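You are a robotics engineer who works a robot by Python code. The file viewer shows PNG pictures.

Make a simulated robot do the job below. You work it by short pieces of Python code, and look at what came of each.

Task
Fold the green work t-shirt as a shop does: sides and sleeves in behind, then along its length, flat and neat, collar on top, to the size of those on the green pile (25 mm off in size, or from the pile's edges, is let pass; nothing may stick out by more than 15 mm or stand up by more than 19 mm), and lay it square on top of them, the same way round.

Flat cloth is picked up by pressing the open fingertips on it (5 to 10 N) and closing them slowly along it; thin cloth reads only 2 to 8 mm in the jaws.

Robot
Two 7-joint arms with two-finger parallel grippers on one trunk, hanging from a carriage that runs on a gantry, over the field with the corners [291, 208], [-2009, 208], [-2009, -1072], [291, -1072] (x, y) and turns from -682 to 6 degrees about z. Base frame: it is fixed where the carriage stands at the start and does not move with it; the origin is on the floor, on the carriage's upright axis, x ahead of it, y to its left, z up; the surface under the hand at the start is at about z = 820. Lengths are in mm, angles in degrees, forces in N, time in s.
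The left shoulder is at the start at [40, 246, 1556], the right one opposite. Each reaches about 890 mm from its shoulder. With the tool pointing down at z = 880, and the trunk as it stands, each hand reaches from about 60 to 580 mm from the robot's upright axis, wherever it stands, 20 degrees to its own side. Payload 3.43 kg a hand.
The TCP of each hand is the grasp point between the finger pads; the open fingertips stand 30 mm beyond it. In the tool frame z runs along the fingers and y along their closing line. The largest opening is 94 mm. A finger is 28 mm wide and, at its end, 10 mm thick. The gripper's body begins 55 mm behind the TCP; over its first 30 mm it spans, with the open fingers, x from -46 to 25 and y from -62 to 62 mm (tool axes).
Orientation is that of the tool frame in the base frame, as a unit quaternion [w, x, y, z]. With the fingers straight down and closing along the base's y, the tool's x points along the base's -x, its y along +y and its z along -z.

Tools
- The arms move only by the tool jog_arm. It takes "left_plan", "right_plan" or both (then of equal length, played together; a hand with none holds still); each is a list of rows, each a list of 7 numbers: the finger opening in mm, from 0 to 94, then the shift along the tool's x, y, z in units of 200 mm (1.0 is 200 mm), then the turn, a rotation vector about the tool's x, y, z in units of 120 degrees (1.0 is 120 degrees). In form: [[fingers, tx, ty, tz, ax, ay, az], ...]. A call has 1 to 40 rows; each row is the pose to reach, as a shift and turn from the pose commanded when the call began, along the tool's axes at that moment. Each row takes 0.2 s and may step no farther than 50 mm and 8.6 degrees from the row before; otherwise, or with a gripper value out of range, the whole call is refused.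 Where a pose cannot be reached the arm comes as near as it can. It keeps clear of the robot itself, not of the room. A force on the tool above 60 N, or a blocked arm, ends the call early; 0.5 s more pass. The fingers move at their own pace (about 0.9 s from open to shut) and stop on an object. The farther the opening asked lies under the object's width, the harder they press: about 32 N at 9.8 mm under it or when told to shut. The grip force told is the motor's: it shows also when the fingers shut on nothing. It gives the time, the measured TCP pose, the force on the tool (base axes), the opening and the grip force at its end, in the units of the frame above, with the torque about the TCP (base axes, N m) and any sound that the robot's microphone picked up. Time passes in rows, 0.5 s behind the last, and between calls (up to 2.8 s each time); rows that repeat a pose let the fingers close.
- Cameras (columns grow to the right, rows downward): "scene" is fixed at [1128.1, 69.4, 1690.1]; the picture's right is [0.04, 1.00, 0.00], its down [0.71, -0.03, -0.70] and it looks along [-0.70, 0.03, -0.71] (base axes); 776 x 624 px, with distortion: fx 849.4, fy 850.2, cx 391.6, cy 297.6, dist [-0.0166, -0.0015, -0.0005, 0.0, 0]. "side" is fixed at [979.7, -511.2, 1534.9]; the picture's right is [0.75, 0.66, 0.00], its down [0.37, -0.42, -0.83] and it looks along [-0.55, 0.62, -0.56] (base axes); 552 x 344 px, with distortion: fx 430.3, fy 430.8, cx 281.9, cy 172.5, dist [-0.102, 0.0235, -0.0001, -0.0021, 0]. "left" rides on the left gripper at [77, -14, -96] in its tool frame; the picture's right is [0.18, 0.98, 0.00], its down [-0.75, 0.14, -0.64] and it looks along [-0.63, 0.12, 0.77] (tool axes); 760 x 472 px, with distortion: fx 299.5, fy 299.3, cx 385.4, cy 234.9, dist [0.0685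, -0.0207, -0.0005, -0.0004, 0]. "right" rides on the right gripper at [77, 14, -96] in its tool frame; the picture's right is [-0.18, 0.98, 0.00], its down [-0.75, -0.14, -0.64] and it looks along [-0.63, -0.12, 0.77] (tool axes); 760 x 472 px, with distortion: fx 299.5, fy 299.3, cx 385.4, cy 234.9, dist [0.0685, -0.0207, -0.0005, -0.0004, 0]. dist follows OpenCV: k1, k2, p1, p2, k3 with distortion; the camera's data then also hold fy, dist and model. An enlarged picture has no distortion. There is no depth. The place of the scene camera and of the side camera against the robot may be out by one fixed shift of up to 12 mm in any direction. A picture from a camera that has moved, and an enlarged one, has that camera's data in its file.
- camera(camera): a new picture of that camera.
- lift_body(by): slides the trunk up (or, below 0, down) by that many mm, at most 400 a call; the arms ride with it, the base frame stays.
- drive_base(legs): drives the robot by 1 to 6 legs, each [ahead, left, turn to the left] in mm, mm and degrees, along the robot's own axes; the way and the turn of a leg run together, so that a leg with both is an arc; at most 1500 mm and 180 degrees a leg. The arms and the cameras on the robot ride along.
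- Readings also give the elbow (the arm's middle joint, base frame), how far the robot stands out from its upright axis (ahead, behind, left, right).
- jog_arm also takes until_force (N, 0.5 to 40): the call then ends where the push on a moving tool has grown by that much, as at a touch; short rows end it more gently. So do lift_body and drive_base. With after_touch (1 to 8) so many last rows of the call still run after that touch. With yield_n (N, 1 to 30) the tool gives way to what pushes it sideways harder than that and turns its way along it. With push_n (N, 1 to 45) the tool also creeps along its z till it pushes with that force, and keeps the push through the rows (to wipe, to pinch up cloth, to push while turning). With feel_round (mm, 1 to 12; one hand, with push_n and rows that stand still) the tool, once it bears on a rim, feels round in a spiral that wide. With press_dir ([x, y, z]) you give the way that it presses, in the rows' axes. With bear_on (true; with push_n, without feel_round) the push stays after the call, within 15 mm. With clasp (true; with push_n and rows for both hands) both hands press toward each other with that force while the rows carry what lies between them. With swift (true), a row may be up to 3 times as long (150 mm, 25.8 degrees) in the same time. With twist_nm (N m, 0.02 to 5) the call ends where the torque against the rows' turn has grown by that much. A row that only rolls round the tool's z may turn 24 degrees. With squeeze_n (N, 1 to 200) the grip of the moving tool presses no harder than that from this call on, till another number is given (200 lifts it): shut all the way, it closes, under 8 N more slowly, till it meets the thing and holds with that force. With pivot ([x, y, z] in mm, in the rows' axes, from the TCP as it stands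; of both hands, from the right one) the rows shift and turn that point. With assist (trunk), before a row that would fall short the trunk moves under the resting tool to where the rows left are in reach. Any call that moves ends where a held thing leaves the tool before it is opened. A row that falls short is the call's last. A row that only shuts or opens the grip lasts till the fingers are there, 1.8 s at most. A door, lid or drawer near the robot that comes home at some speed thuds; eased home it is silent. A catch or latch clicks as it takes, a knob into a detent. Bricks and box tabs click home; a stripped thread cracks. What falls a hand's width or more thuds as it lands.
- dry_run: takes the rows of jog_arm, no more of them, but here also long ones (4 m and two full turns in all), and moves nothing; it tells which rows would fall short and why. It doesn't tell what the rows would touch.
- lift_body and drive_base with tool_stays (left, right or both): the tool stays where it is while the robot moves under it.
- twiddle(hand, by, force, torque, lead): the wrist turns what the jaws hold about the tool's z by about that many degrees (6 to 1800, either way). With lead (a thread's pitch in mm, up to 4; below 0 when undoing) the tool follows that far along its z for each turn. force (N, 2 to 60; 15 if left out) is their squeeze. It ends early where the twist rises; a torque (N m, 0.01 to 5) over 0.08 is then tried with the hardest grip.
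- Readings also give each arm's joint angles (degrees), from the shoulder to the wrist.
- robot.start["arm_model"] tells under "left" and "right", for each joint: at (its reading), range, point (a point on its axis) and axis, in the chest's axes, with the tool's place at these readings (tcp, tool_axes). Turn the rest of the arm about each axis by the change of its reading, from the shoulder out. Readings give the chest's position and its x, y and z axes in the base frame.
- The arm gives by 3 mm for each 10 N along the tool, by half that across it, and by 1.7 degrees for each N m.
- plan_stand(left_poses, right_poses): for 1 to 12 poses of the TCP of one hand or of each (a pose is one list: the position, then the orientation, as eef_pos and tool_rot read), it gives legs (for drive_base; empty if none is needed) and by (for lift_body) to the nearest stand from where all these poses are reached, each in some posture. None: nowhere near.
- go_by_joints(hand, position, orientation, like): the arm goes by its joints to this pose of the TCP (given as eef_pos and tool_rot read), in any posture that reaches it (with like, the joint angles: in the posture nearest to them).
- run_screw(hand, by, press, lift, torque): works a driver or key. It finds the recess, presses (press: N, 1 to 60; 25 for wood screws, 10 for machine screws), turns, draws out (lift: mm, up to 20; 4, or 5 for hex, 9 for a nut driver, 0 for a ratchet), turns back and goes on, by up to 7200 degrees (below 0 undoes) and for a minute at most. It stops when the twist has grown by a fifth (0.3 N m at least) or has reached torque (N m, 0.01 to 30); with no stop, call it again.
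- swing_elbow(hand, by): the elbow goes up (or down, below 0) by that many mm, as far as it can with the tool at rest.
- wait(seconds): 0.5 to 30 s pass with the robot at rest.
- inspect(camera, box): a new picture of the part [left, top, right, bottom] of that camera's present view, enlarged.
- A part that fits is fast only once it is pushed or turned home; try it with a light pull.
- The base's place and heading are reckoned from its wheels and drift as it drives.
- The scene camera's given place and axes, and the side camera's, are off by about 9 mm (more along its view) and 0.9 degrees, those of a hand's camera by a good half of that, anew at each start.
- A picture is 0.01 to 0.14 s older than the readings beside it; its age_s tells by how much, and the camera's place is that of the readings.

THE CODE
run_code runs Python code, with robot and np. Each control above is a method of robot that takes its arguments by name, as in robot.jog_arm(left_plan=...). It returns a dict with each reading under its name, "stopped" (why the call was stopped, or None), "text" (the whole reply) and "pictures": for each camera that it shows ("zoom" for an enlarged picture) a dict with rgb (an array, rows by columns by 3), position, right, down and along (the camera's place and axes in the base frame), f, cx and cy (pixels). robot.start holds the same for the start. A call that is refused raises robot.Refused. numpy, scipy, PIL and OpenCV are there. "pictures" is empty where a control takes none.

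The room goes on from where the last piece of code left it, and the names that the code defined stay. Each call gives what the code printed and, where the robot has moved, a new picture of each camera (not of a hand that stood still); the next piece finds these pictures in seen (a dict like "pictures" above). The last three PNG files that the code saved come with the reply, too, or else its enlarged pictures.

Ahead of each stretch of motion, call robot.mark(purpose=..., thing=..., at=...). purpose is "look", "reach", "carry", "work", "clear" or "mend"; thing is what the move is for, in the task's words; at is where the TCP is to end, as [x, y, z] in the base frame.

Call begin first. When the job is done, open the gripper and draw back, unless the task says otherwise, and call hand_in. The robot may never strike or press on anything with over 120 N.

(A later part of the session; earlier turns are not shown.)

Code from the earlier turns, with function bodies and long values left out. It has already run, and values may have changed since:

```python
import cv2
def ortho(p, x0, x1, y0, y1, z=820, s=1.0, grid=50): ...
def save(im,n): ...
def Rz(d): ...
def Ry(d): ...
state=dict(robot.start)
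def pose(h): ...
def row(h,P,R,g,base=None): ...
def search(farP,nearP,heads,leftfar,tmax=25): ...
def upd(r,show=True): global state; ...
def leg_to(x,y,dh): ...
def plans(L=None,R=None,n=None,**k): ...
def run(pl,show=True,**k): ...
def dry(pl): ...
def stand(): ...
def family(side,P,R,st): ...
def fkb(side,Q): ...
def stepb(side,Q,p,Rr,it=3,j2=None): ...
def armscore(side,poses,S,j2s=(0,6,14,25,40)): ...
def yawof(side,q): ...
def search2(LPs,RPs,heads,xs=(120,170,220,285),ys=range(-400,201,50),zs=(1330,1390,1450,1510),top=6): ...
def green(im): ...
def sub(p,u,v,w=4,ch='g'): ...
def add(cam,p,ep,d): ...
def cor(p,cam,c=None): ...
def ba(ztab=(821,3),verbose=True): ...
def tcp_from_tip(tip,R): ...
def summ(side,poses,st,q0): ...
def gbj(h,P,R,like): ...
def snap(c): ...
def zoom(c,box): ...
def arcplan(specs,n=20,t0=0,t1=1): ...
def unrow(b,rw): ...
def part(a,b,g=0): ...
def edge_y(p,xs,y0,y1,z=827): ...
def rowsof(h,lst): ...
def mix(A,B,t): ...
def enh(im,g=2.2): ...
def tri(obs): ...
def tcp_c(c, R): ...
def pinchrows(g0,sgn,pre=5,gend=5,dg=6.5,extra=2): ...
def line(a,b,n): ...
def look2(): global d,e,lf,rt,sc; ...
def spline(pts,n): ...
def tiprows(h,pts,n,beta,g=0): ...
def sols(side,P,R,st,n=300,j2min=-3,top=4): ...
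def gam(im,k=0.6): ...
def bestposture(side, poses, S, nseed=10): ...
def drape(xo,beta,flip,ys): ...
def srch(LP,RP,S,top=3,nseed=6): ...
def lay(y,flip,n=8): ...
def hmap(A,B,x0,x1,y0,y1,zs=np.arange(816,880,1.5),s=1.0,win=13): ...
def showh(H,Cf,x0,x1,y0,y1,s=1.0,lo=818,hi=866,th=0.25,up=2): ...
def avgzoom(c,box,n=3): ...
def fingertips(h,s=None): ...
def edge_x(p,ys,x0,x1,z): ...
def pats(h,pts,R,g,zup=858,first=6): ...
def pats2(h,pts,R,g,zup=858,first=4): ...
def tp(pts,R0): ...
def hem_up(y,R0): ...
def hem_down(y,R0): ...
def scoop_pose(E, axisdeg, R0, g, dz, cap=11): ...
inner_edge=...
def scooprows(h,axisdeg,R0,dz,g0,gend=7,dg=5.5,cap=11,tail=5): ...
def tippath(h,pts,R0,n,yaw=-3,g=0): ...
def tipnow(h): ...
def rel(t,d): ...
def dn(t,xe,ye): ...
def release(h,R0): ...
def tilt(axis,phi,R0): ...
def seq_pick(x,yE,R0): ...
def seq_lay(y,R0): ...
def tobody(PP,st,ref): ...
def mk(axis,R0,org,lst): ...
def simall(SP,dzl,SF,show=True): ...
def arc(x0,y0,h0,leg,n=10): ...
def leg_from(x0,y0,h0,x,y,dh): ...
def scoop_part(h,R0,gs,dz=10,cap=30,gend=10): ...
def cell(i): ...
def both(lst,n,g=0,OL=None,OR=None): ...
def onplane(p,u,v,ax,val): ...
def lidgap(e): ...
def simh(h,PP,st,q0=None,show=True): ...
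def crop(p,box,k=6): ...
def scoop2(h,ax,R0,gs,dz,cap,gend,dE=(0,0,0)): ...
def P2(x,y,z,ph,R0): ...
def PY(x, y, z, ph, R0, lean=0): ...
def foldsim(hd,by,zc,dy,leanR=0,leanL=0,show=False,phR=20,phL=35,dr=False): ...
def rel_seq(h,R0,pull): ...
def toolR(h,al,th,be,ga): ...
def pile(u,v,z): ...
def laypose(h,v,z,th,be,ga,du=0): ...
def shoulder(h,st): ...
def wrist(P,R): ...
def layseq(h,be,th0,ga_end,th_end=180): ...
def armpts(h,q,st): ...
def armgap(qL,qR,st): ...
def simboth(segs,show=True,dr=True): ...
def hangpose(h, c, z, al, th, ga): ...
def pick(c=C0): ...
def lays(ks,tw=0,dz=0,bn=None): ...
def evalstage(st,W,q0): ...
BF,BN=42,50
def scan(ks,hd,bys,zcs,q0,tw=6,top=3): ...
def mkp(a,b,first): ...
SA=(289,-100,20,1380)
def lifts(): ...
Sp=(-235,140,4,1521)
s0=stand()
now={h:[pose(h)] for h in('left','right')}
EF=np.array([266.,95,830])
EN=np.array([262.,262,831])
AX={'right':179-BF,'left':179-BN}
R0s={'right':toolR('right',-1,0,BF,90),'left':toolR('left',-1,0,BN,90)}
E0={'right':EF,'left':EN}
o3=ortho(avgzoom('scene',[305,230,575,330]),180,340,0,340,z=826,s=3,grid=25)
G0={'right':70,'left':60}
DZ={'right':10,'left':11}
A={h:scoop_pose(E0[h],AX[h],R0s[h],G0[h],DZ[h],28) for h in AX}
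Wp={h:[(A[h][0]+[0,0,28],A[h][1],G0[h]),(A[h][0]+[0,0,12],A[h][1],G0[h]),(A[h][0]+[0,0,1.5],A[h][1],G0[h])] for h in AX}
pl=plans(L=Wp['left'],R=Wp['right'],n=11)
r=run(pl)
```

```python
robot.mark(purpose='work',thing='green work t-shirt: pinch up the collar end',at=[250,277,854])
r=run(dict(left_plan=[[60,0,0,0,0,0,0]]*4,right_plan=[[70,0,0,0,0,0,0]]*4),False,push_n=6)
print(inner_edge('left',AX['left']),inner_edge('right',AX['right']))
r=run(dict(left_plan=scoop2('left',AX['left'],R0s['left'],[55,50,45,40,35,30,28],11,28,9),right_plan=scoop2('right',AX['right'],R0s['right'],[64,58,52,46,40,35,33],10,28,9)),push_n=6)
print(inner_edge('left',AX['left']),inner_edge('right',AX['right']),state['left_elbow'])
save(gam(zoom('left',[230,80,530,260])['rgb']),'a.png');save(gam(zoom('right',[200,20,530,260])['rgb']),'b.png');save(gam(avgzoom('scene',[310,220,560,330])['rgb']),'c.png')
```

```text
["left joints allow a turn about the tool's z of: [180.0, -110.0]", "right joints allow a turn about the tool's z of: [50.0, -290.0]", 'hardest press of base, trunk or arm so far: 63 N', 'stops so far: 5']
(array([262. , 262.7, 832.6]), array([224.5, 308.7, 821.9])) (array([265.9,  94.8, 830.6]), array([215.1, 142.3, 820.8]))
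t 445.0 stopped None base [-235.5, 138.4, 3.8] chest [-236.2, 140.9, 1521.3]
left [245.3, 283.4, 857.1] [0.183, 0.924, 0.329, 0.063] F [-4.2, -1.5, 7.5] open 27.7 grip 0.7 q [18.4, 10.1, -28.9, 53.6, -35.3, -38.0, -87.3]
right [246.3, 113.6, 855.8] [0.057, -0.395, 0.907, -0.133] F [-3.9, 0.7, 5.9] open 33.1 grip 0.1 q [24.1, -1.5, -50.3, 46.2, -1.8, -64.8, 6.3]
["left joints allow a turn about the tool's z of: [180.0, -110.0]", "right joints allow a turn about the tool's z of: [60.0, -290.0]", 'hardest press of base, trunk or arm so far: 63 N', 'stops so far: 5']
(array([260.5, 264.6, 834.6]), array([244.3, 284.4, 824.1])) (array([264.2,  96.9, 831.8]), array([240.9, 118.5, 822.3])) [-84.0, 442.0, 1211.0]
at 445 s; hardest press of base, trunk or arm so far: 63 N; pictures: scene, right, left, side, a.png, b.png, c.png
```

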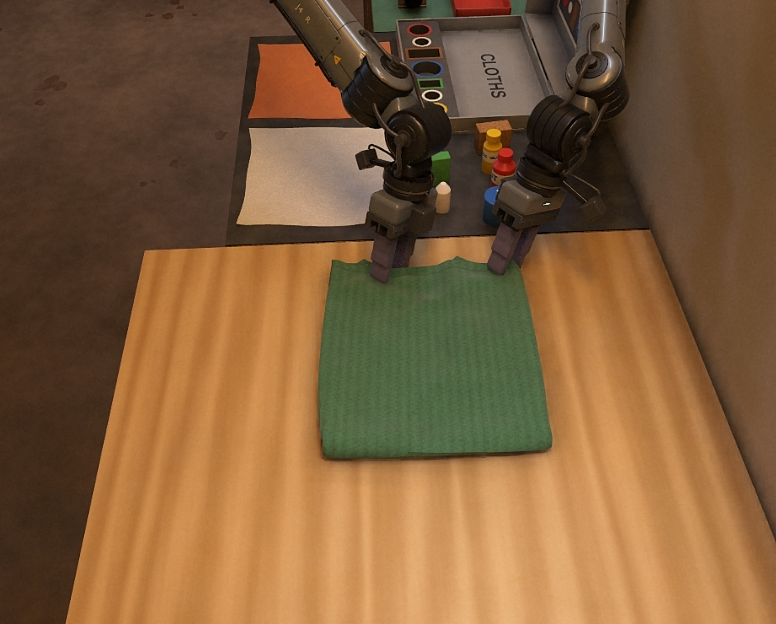

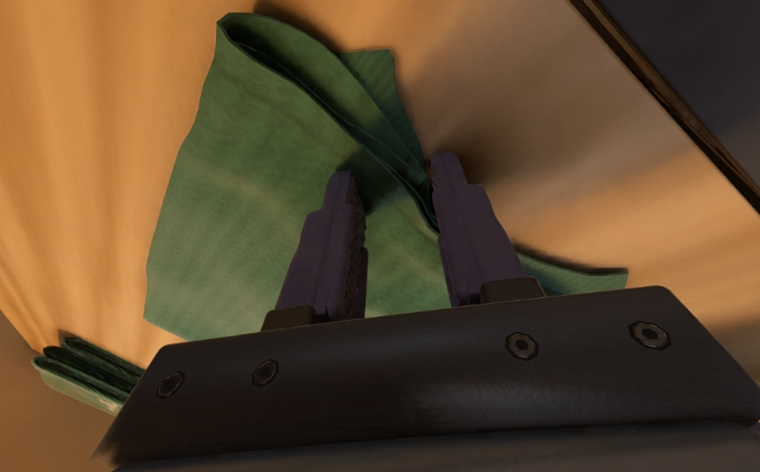

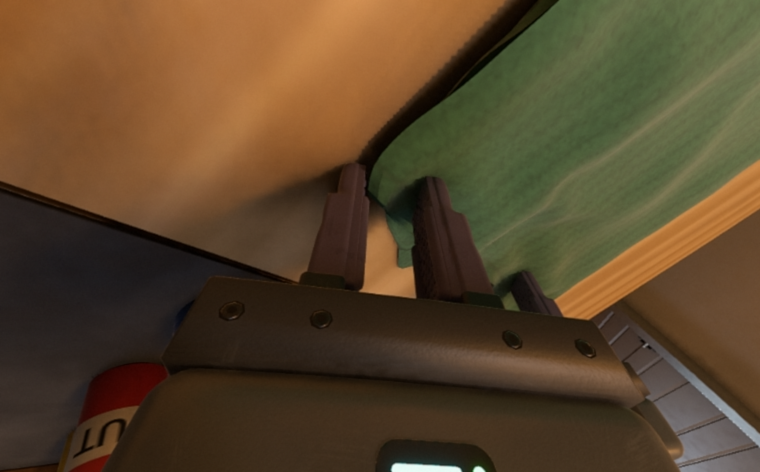

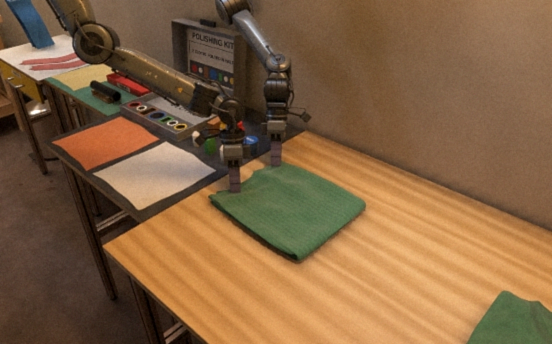

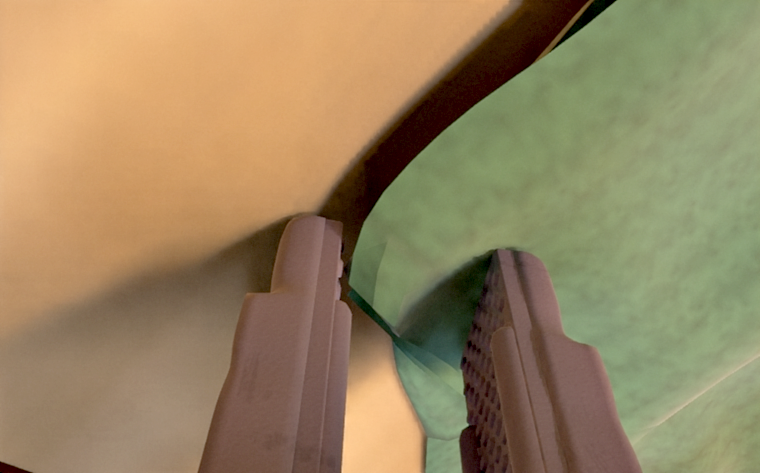

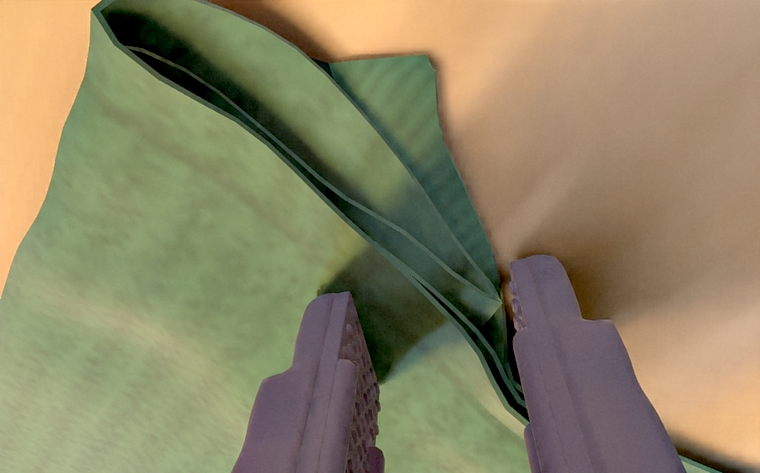

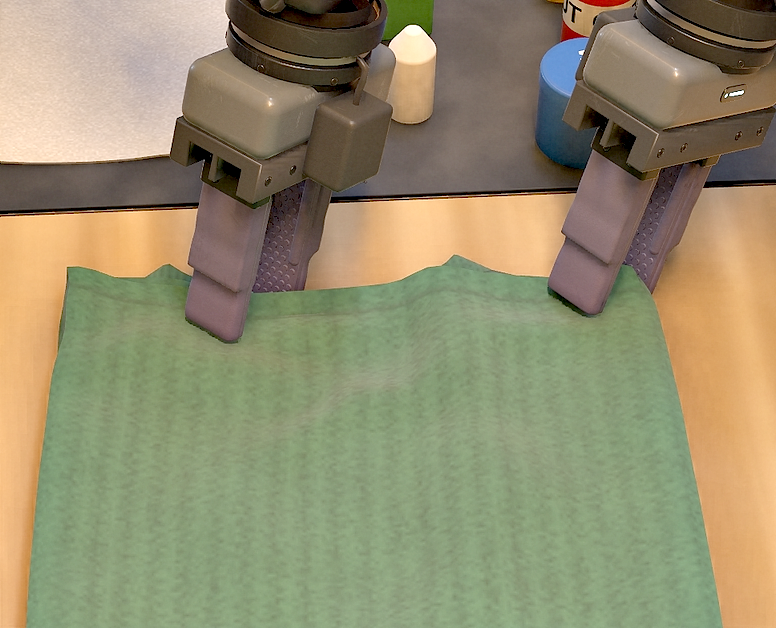

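```python
h='left';u=Rz(AX[h])@[1,0,0];Ein,Eout=inner_edge(h,AX[h])
def outpose(g,phi,dzz=0):
    T=Rz(AX[h])@Ry(phi)@Rz(-AX[h]);R=T@R0s[h];return tcp_from_tip(Eout+[0,0,dzz]-(T@u)*g/2,R),R
rows=[row(h,*outpose(28,27,1.5),28),row(h,*outpose(32,27,1.5),37),row(h,*outpose(37,24,1),37),row(h,*outpose(37,17.3,-0.8),37)]
r=run(dict(left_plan=rows),False);assert not r['stopped']
print(inner_edge('left',AX['left']),state['left_contact_force'],state['left_elbow'])
r=run(dict(left_plan=scoop2('left',AX['left'],R0s['left'],[33,29,25,21,17,13,8,0,0,0],11,27,10),right_plan=scoop2('right',AX['right'],R0s['right'],[30,27,24,21,17,13,8,0,0,0],10,27,9)),push_n=6)
print(inner_edge('left',AX['left']),inner_edge('right',AX['right']),state['left_elbow'])
save(gam(zoom('left',[230,80,530,260])['rgb']),'a.png');save(gam(zoom('right',[200,20,530,260])['rgb']),'b.png');save(gam(avgzoom('scene',[310,220,560,330])['rgb']),'c.png')
```

```text
["left joints allow a turn about the tool's z of: [180.0, -100.0]", 'hardest press of base, trunk or arm so far: 63 N', 'stops so far: 5']
(array([267.1, 255.5, 834.4]), array([245.3, 282.5, 823.3])) [-0.2, -1.9, 5.5] [-68.0, 431.0, 1217.0]
t 450.0 stopped None base [-235.6, 138.4, 3.8] chest [-235.8, 140.5, 1521.4]
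left [257.7, 267.3, 855.3] [0.222, 0.917, 0.321, 0.081] F [0.0, -5.5, 7.7] open 5.4 grip 23.3 q [19.5, 9.0, -29.9, 50.2, -33.4, -31.3, -89.3]
right [255.5, 106.8, 853.0] [0.093, -0.389, 0.892, -0.213] F [-1.4, 0.2, 5.8] open 4.3 grip 22.1 q [27.0, -2.7, -62.8, 40.8, 7.3, -63.8, 9.2]
["left joints allow a turn about the tool's z of: [180.0, -100.0]", "right joints allow a turn about the tool's z of: [50.0, -270.0]", 'hardest press of base, trunk or arm so far: 63 N', 'stops so far: 5']
(array([267.9, 254.8, 829.9]), array([264.9, 258.5, 827.4])) (array([266.8,  96.3, 827.2]), array([264. ,  98.9, 825.3])) [-77.0, 436.0, 1213.0]
at 450 s; hardest press of base, trunk or arm so far: 63 N; pictures: scene, right, left, side, a.png, b.png, c.png
```

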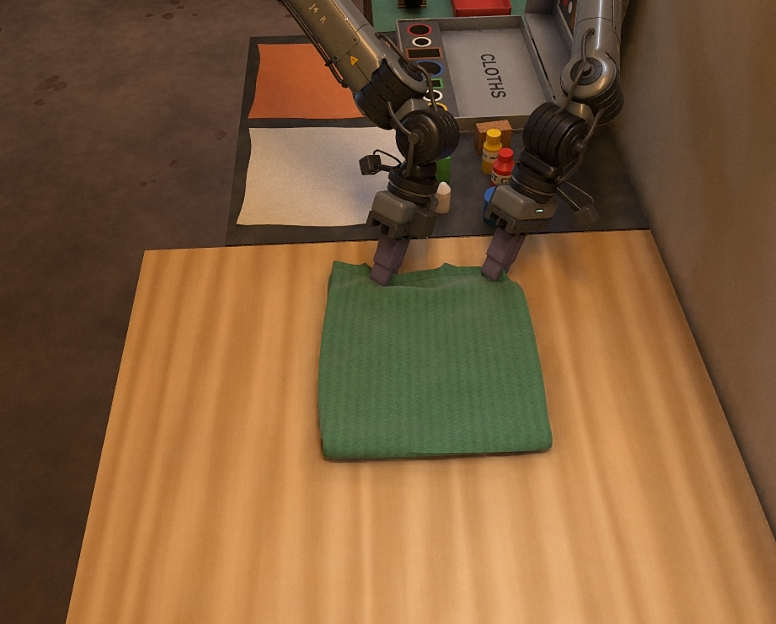

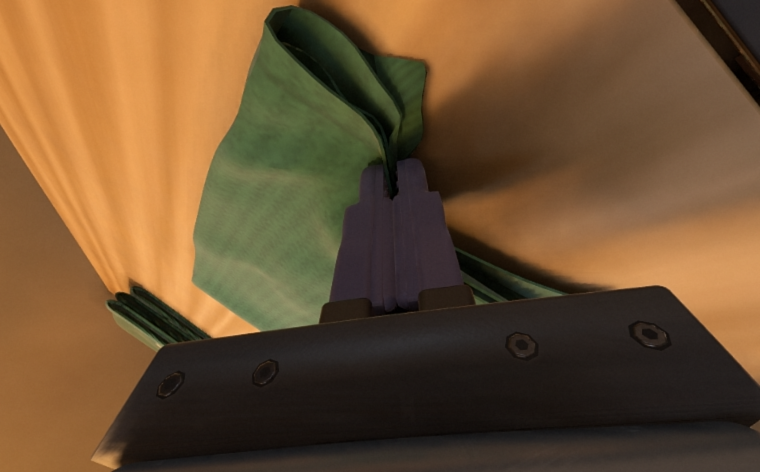

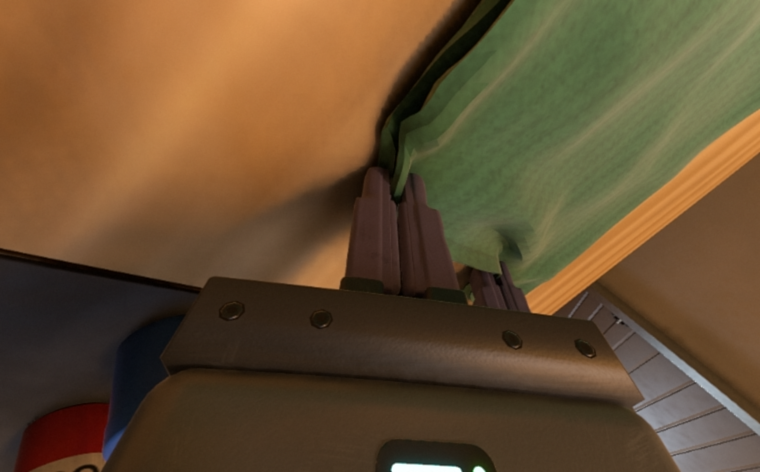

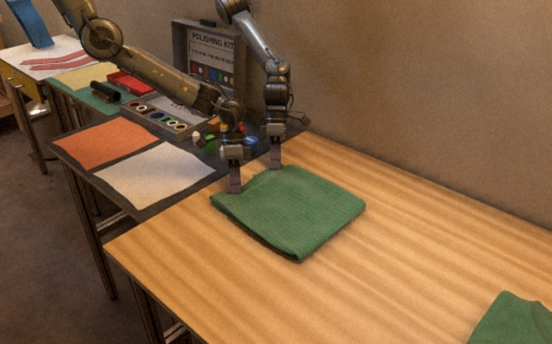

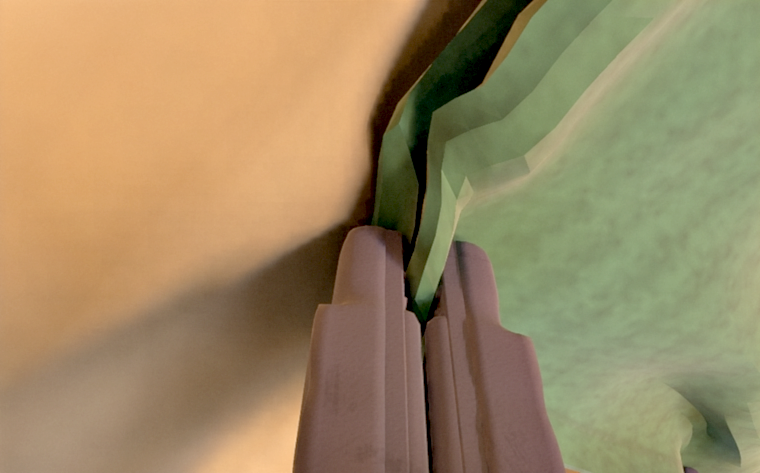

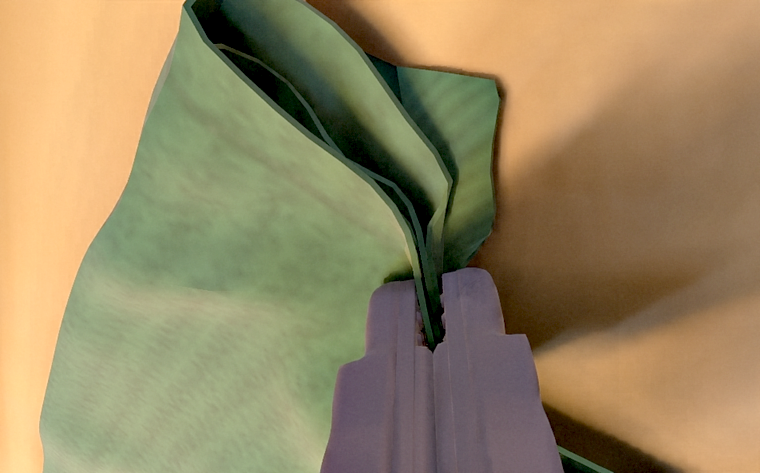

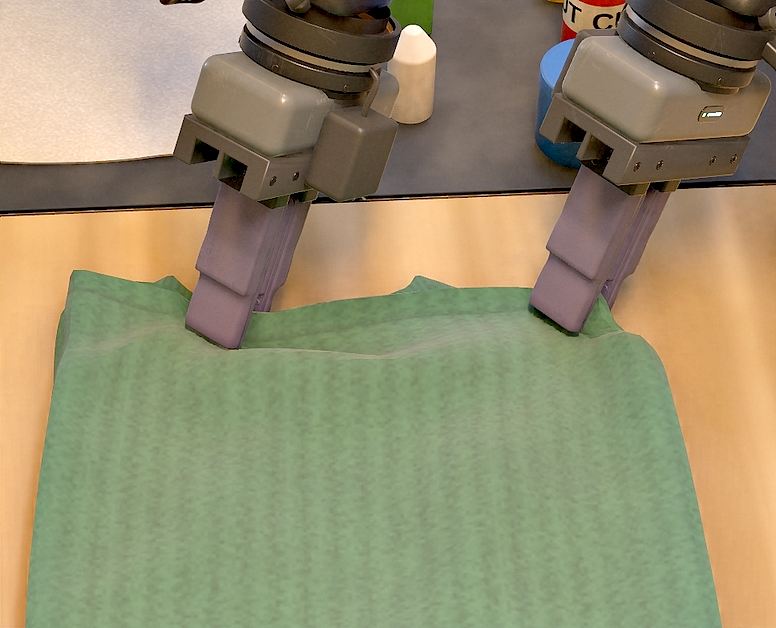

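```python
tl,tr=tipnow('left'),tipnow('right');print(tl,tr)
robot.mark(purpose='carry',thing='green work t-shirt',at=[258,270,885])
W={h:[(tcp_from_tip(t+[2,-2,30],toolR(h,-1,10,b,56)),toolR(h,-1,10,b,56),0)] for h,t,b in(('left',tl,BN),('right',tr,BF))}
pl=plans(L=W['left'],R=W['right'],n=5);assert dry(pl);r=run(pl)
save(gam(zoom('left',[230,60,530,260])['rgb']),'a.png');save(gam(zoom('right',[200,0,530,260])['rgb']),'b.png');save(gam(avgzoom('side',[195,140,315,225])['rgb']),'c.png')
```

```text
[266.4 256.6 828.7] [265.4  97.6 826.2]
dry: every row is in reach
t 452.2 stopped None base [-235.6, 138.4, 3.8] chest [-235.9, 140.5, 1521.4]
left [262.0, 268.0, 884.1] [0.244, 0.907, 0.342, 0.021] F [0.9, -4.3, 2.8] open 5.2 grip 22.4 q [22.2, 8.9, -24.1, 49.9, -45.7, -34.3, -82.3]
right [259.9, 105.6, 880.5] [0.042, -0.403, 0.884, -0.232] F [-0.5, -0.8, 0.3] open 4.1 grip 21.6 q [28.6, -2.8, -60.6, 43.9, 4.4, -72.9, 6.0]
["left joints allow a turn about the tool's z of: [180.0, -110.0]", "right joints allow a turn about the tool's z of: [70.0, -250.0]", 'hardest press of base, trunk or arm so far: 63 N', 'stops so far: 5']
at 452 s; hardest press of base, trunk or arm so far: 63 N; pictures: scene, right, left, side, a.png, b.png, c.png
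```

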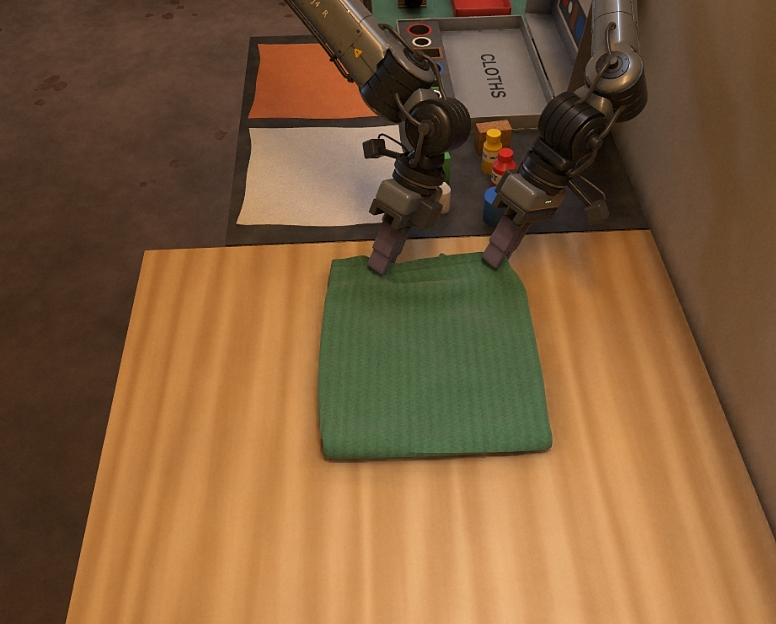

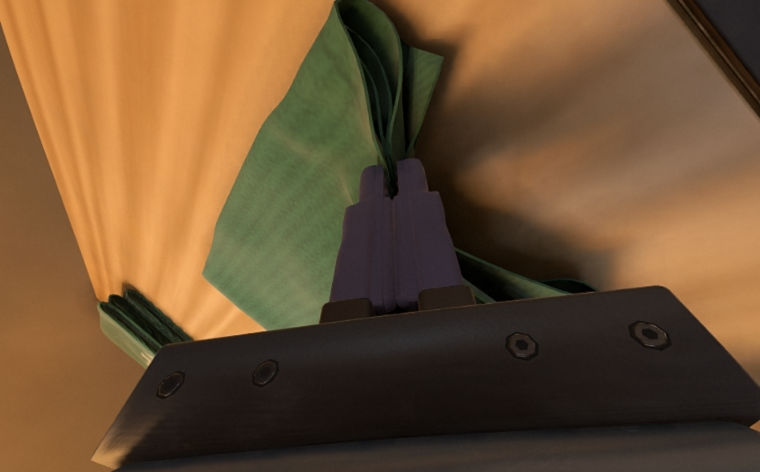

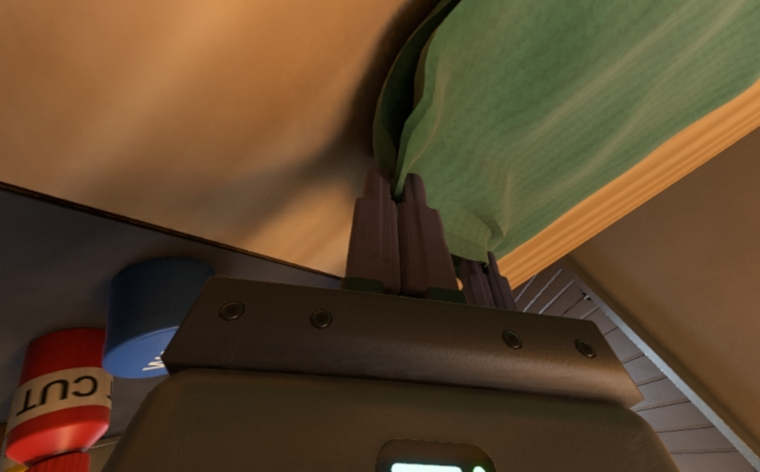

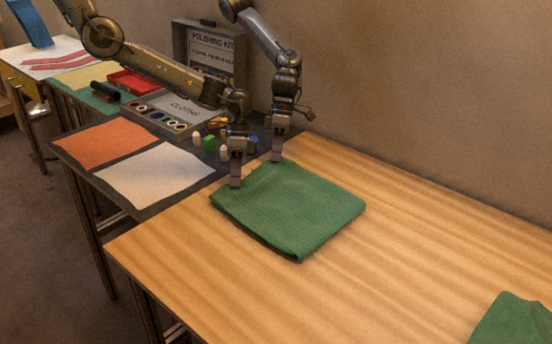

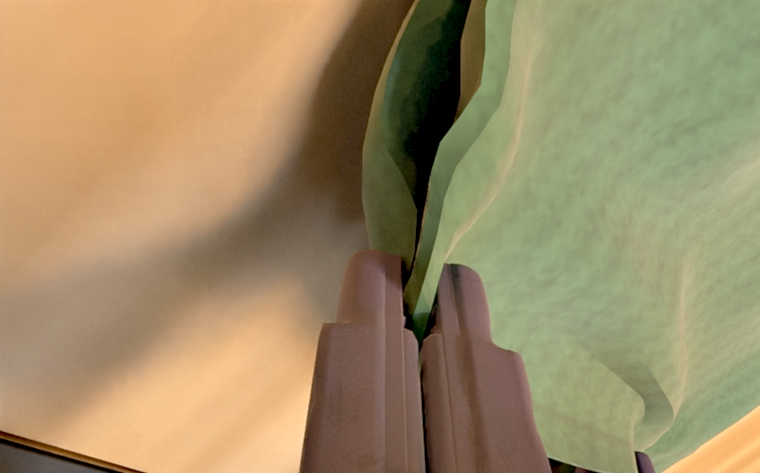

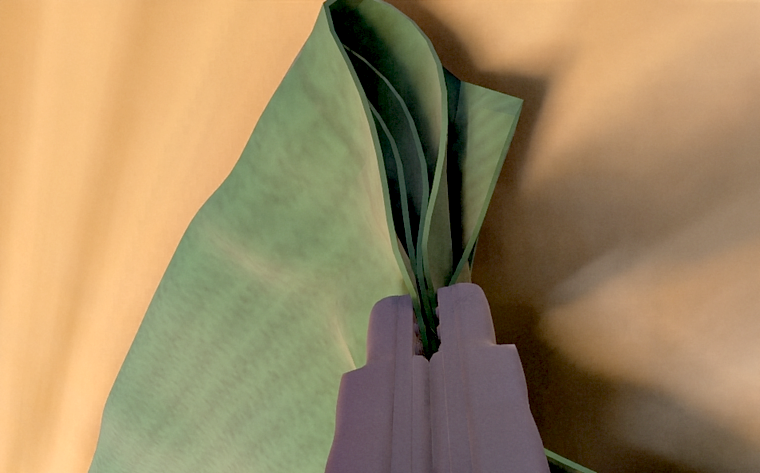

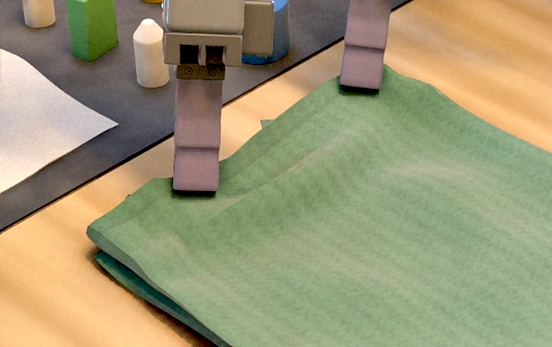

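```python
EF=np.array([265.4,97.6,830]);EN=np.array([266.4,256.6,830]);C0=((EF+EN)/2)[:2];UF,UN=59,-100
LIFT=[((12,-16),895,-1,25,25,45),((40,-50),965,-1,44,48,28),((84,-95),1060,3,60,72,12),((130,-150),1150,12,66,92,2),((170,-235),1220,34,70,114,0)]
LW=lifts();Q=simboth([(stand(),LW),(SA,lays([0],tw=6))])
pl=plans(L=[(*w,0) for w in LW['left'][:3]],R=[(*w,0) for w in LW['right'][:3]],n=16)
assert dry(pl)
robot.mark(purpose='carry',thing='green work t-shirt',at=list(LW['left'][2][0]))
r=run(pl);print(state['left_elbow'],tipnow('left'),tipnow('right'))
save(gam(zoom('left',[230,0,630,260])['rgb']),'a.png');save(gam(zoom('right',[200,0,530,260])['rgb']),'b.png');save(gam(avgzoom('side',[170,90,370,270])['rgb']),'c.png')
```

```text
0 [ 29   6 -17  41 -59 -35 -75] [ 32  -4 -58  45   0 -84   1] err [0 0] gap 44 elL [ -25  430 1240] lid 159 ymax 430 elRz 1245
1 [ 40   2  -8  27 -70 -36 -61] [ 36   0 -56  52  -7 -97  -8] err [0 0] gap 35 elL [  29  414 1283] lid 225 ymax 427 elRz 1258
2 [ 45  -2   0  32 -77 -42 -32] [  40    7  -52   65  -17 -106  -20] err [0 0] gap 30 elL [  49  393 1304] lid 255 ymax 402 elRz 1274
3 [ 47 -10   6  41 -79 -50  -1] [  43   17  -47   78  -27 -104  -31] err [0 0] gap 33 elL [  58  353 1318] lid 278 ymax 389 elRz 1294
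4 [ 45 -22   7  51 -67 -58  28] [ 45  26 -33  82 -42 -86 -50] err [0 0] gap 38 elL [  39  282 1319] lid 294 ymax 389 elRz 1319
5 [ 37 -22 -23  72 -32 -47  69] [ 58  30 -24  70 -61 -55 -76] err [0 0] gap 51 elL [ 488   87 1152] lid 682 ymax 145 elRz 1245
dry: every row is in reach
dry: every row is in reach
t 456.4 stopped None base [-235.6, 138.5, 3.8] chest [-236.1, 140.5, 1521.1]
left [344.8, 184.8, 1078.4] [0.328, 0.7, 0.582, -0.252] F [-0.8, -2.2, 1.3] open 5.2 grip 22.3 q [45.9, -2.9, 3.2, 28.8, -76.6, -43.9, -34.3]
right [348.3, 22.6, 1082.0] [-0.13, -0.578, 0.729, -0.344] F [0.8, -1.9, 0.0] open 4.1 grip 21.2 q [41.0, 8.2, -58.0, 64.8, 0.5, -106.5, -33.0]
["left joints allow a turn about the tool's z of: [240.0, -180.0]", "right joints allow a turn about the tool's z of: [0.0, -210.0]", 'hardest press of base, trunk or arm so far: 63 N', 'stops so far: 5']
[52.0, 392.0, 1308.0] [ 345.7  162.2 1058.7] [ 354.5    3.1 1060.1]
at 457 s; hardest press of base, trunk or arm so far: 63 N; pictures: scene, right, left, side, a.png, b.png, c.png
```

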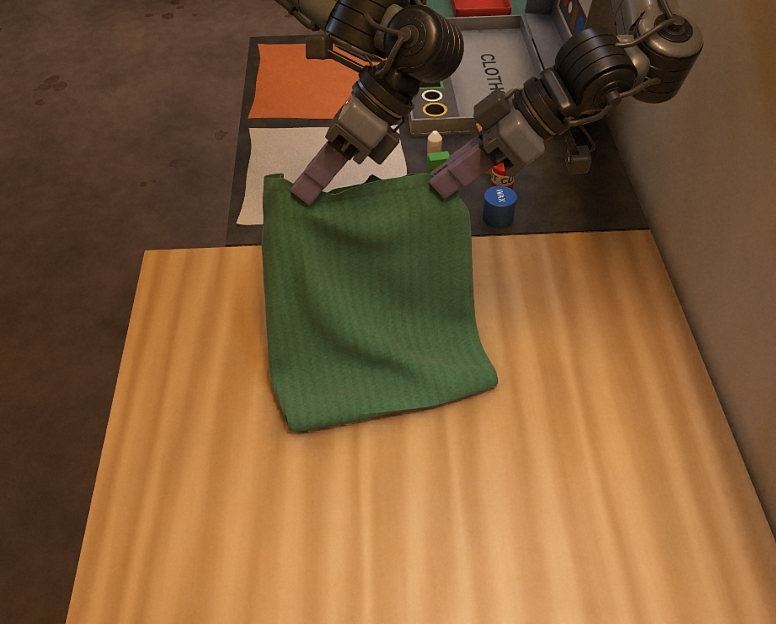

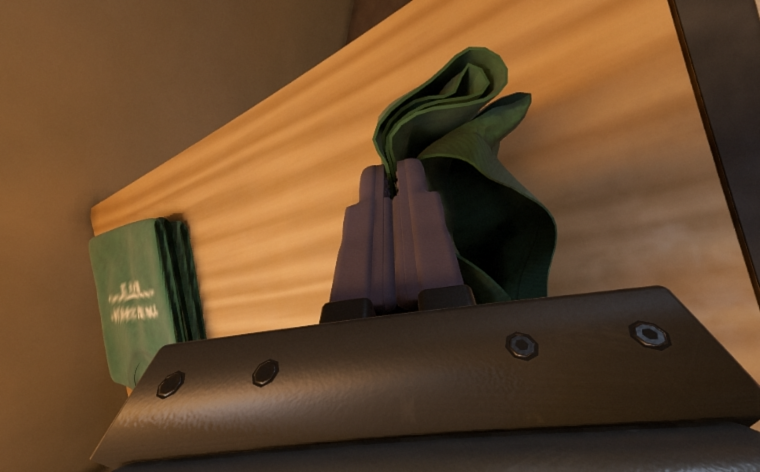

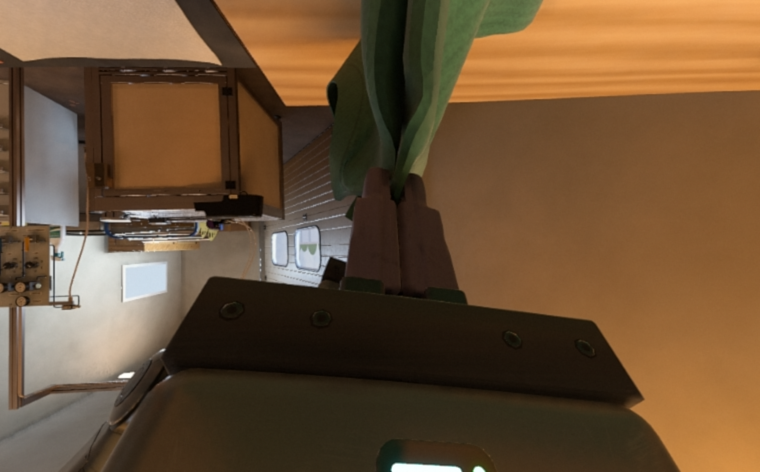

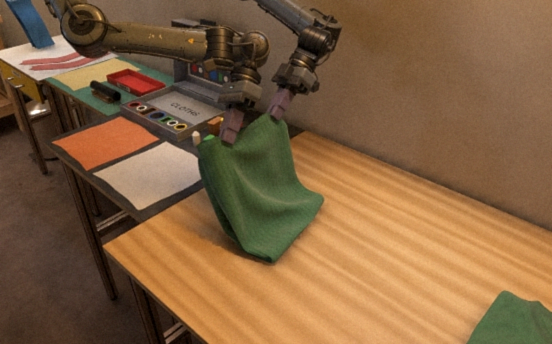

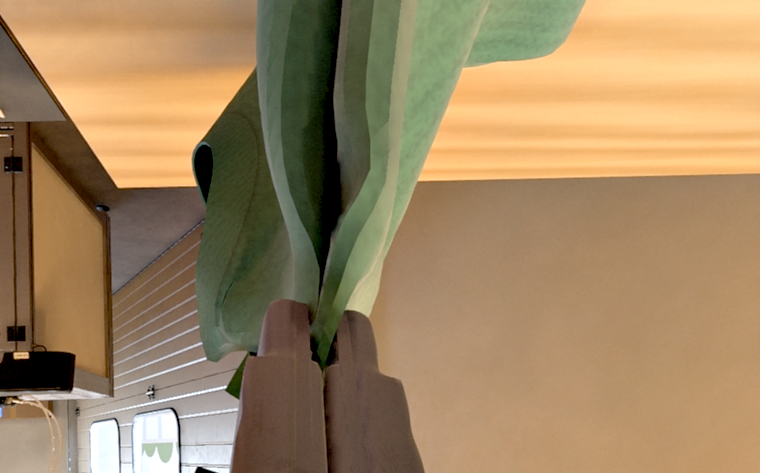

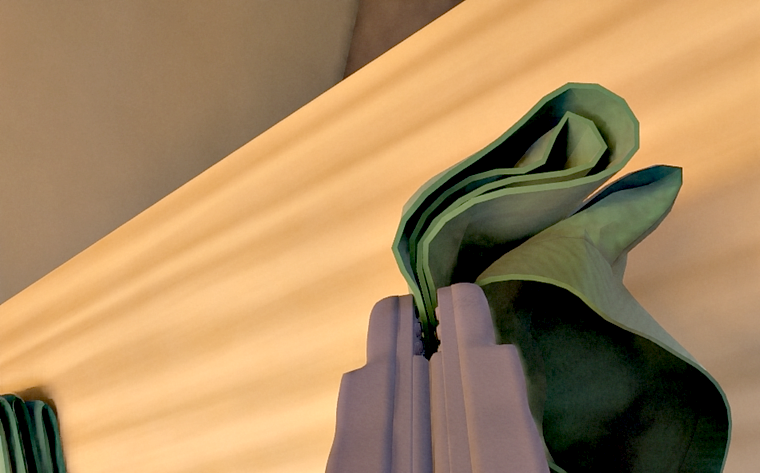

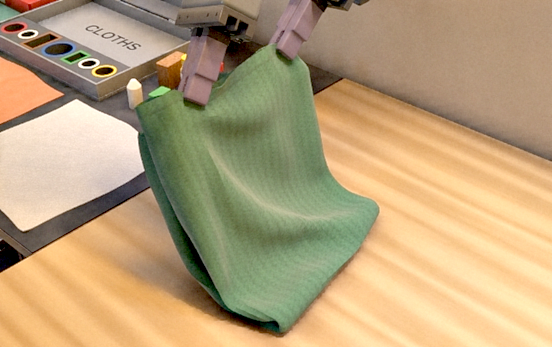

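```python
pl=plans(L=[(*w,0) for w in LW['left'][3:]],R=[(*w,0) for w in LW['right'][3:]],n=16)
assert dry(pl)
robot.mark(purpose='carry',thing='green work t-shirt',at=list(LW['left'][4][0]))
r=run(pl);print(state['left_elbow'],tipnow('left'),tipnow('right'))
save(gam(zoom('left',[150,0,630,300])['rgb']),'a.png');save(gam(zoom('right',[200,0,600,300])['rgb']),'b.png');save(gam(avgzoom('side',[120,60,370,290])['rgb']),'c.png')
```

```text
dry: every row is in reach
t 461.2 stopped None base [-235.6, 138.4, 3.8] chest [-235.9, 140.5, 1521.3]
left [384.9, 31.4, 1238.3] [0.278, 0.339, 0.824, -0.358] F [-1.7, -1.8, 1.4] open 5.0 grip 22.2 q [46.8, -16.3, -4.7, 50.8, -68.5, -46.9, 36.9]
right [463.3, -111.7, 1240.4] [0.02, 0.782, -0.486, 0.39] F [0.1, -2.1, -0.4] open 4.1 grip 21.4 q [40.8, 26.6, -34.4, 85.5, -15.2, -86.8, -73.2]
["left joints allow a turn about the tool's z of: [310.0, -30.0]", "right joints allow a turn about the tool's z of: [190.0, -210.0]", 'hardest press of base, trunk or arm so far: 63 N', 'stops so far: 5']
[51.0, 309.0, 1322.0] [ 391.4    8.  1220.6] [ 481.  -124.  1219.5]
at 462 s; hardest press of base, trunk or arm so far: 63 N; pictures: scene, right, left, side, a.png, b.png, c.png
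```

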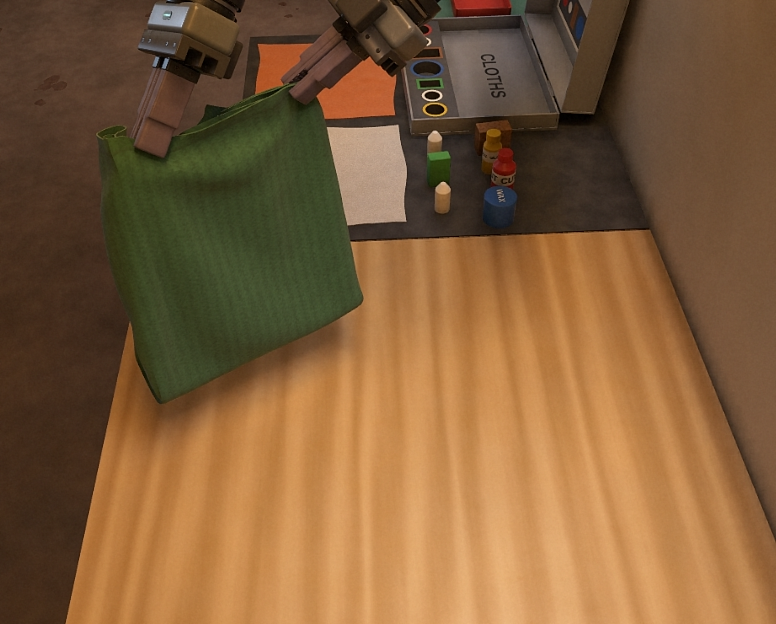

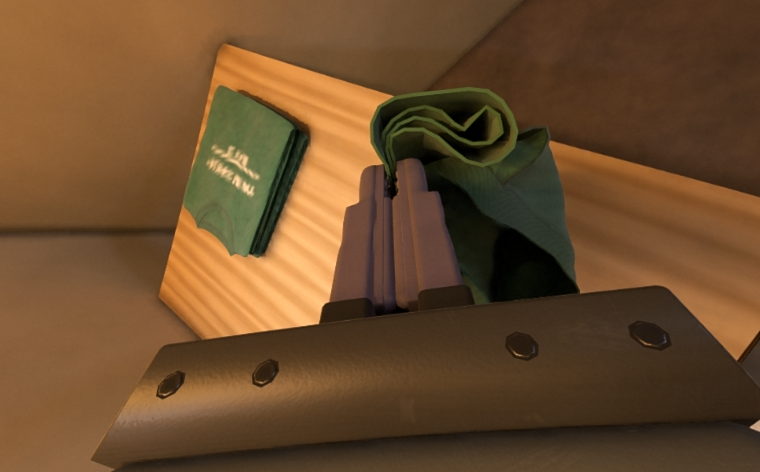

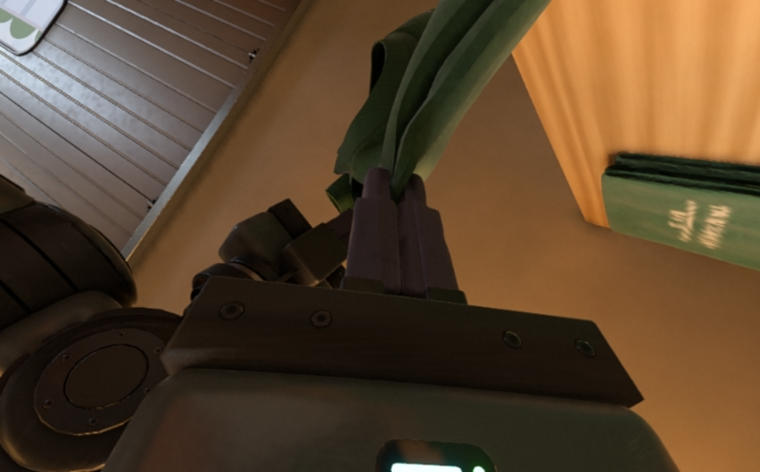

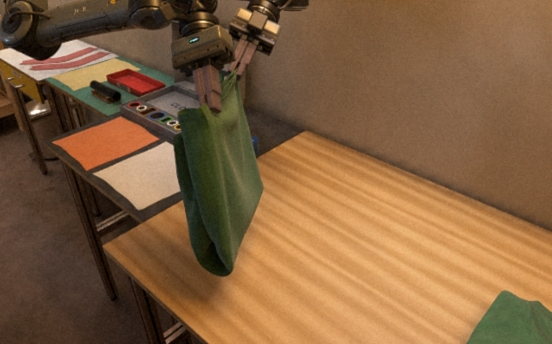

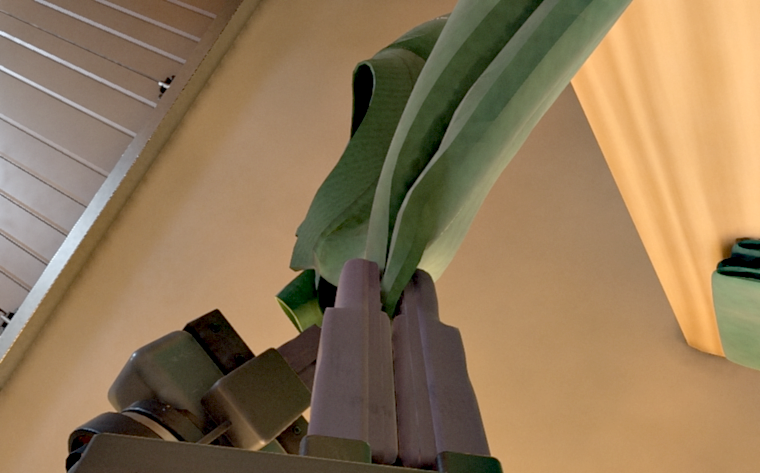

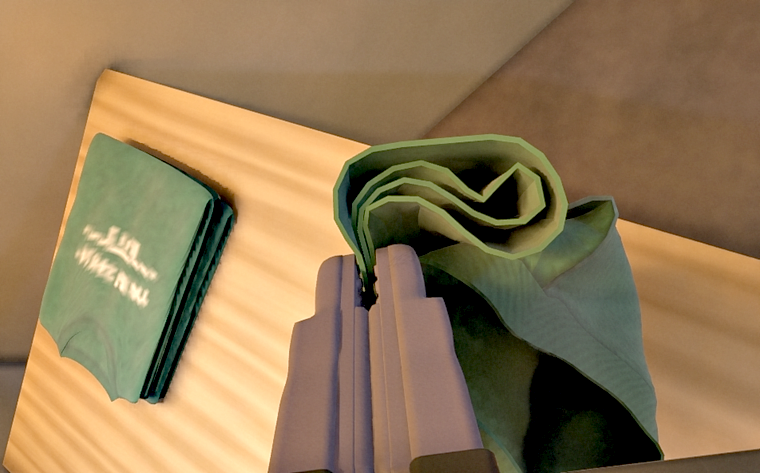

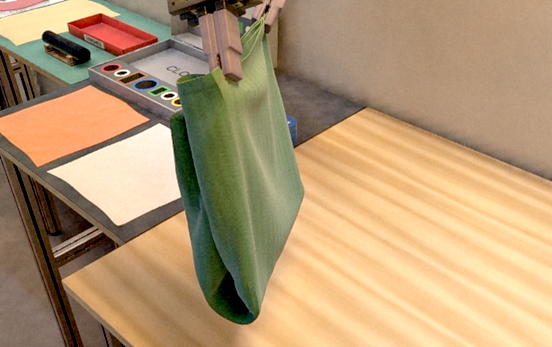

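```python
pS=snap('scene');pD=snap('side');pL=snap('left');pR=snap('right')
zS=avgzoom('scene',[60,60,420,420],3);zD=avgzoom('side',[150,70,300,290],3)
save(gam(zS['rgb']),'a.png');save(gam(cv2.resize(zD['rgb'],None,fx=2,fy=2,interpolation=cv2.INTER_CUBIC)),'b.png')
tl,tr=tipnow('left'),tipnow('right')
def loc(X,al=34):
    d=Rz(-al)@(X-(tl+tr)/2);return d.round()
for nm,a,b in[('far bottom',(160,403),(228,275)),('near bottom',(363,300),(263,190)),('hem far corner',(98,132),(181,111))]:
    X,e=tri([(pS,*a),(pD,*b)]);print(nm,X.round(),e,loc(X))
print(loc(tl),loc(tr))
```

```text
far bottom [ 531. -164.  911.] [array([-0. ,  0.3]), array([-0.1, -0.2])] [  19. -141. -309.]
near bottom [395.  70. 920.] [array([0.1, 2.7]), array([-0.8, -1.2])] [  37.  129. -300.]
hem far corner [ 461. -167. 1232.] [array([-0.3, -1.3]), array([0.4, 0.6])] [ -40. -105.   12.]
[-0. 80.  1.] [  0. -80.  -1.]
at 462 s; hardest press of base, trunk or arm so far: 63 N; pictures: a.png, b.png
```

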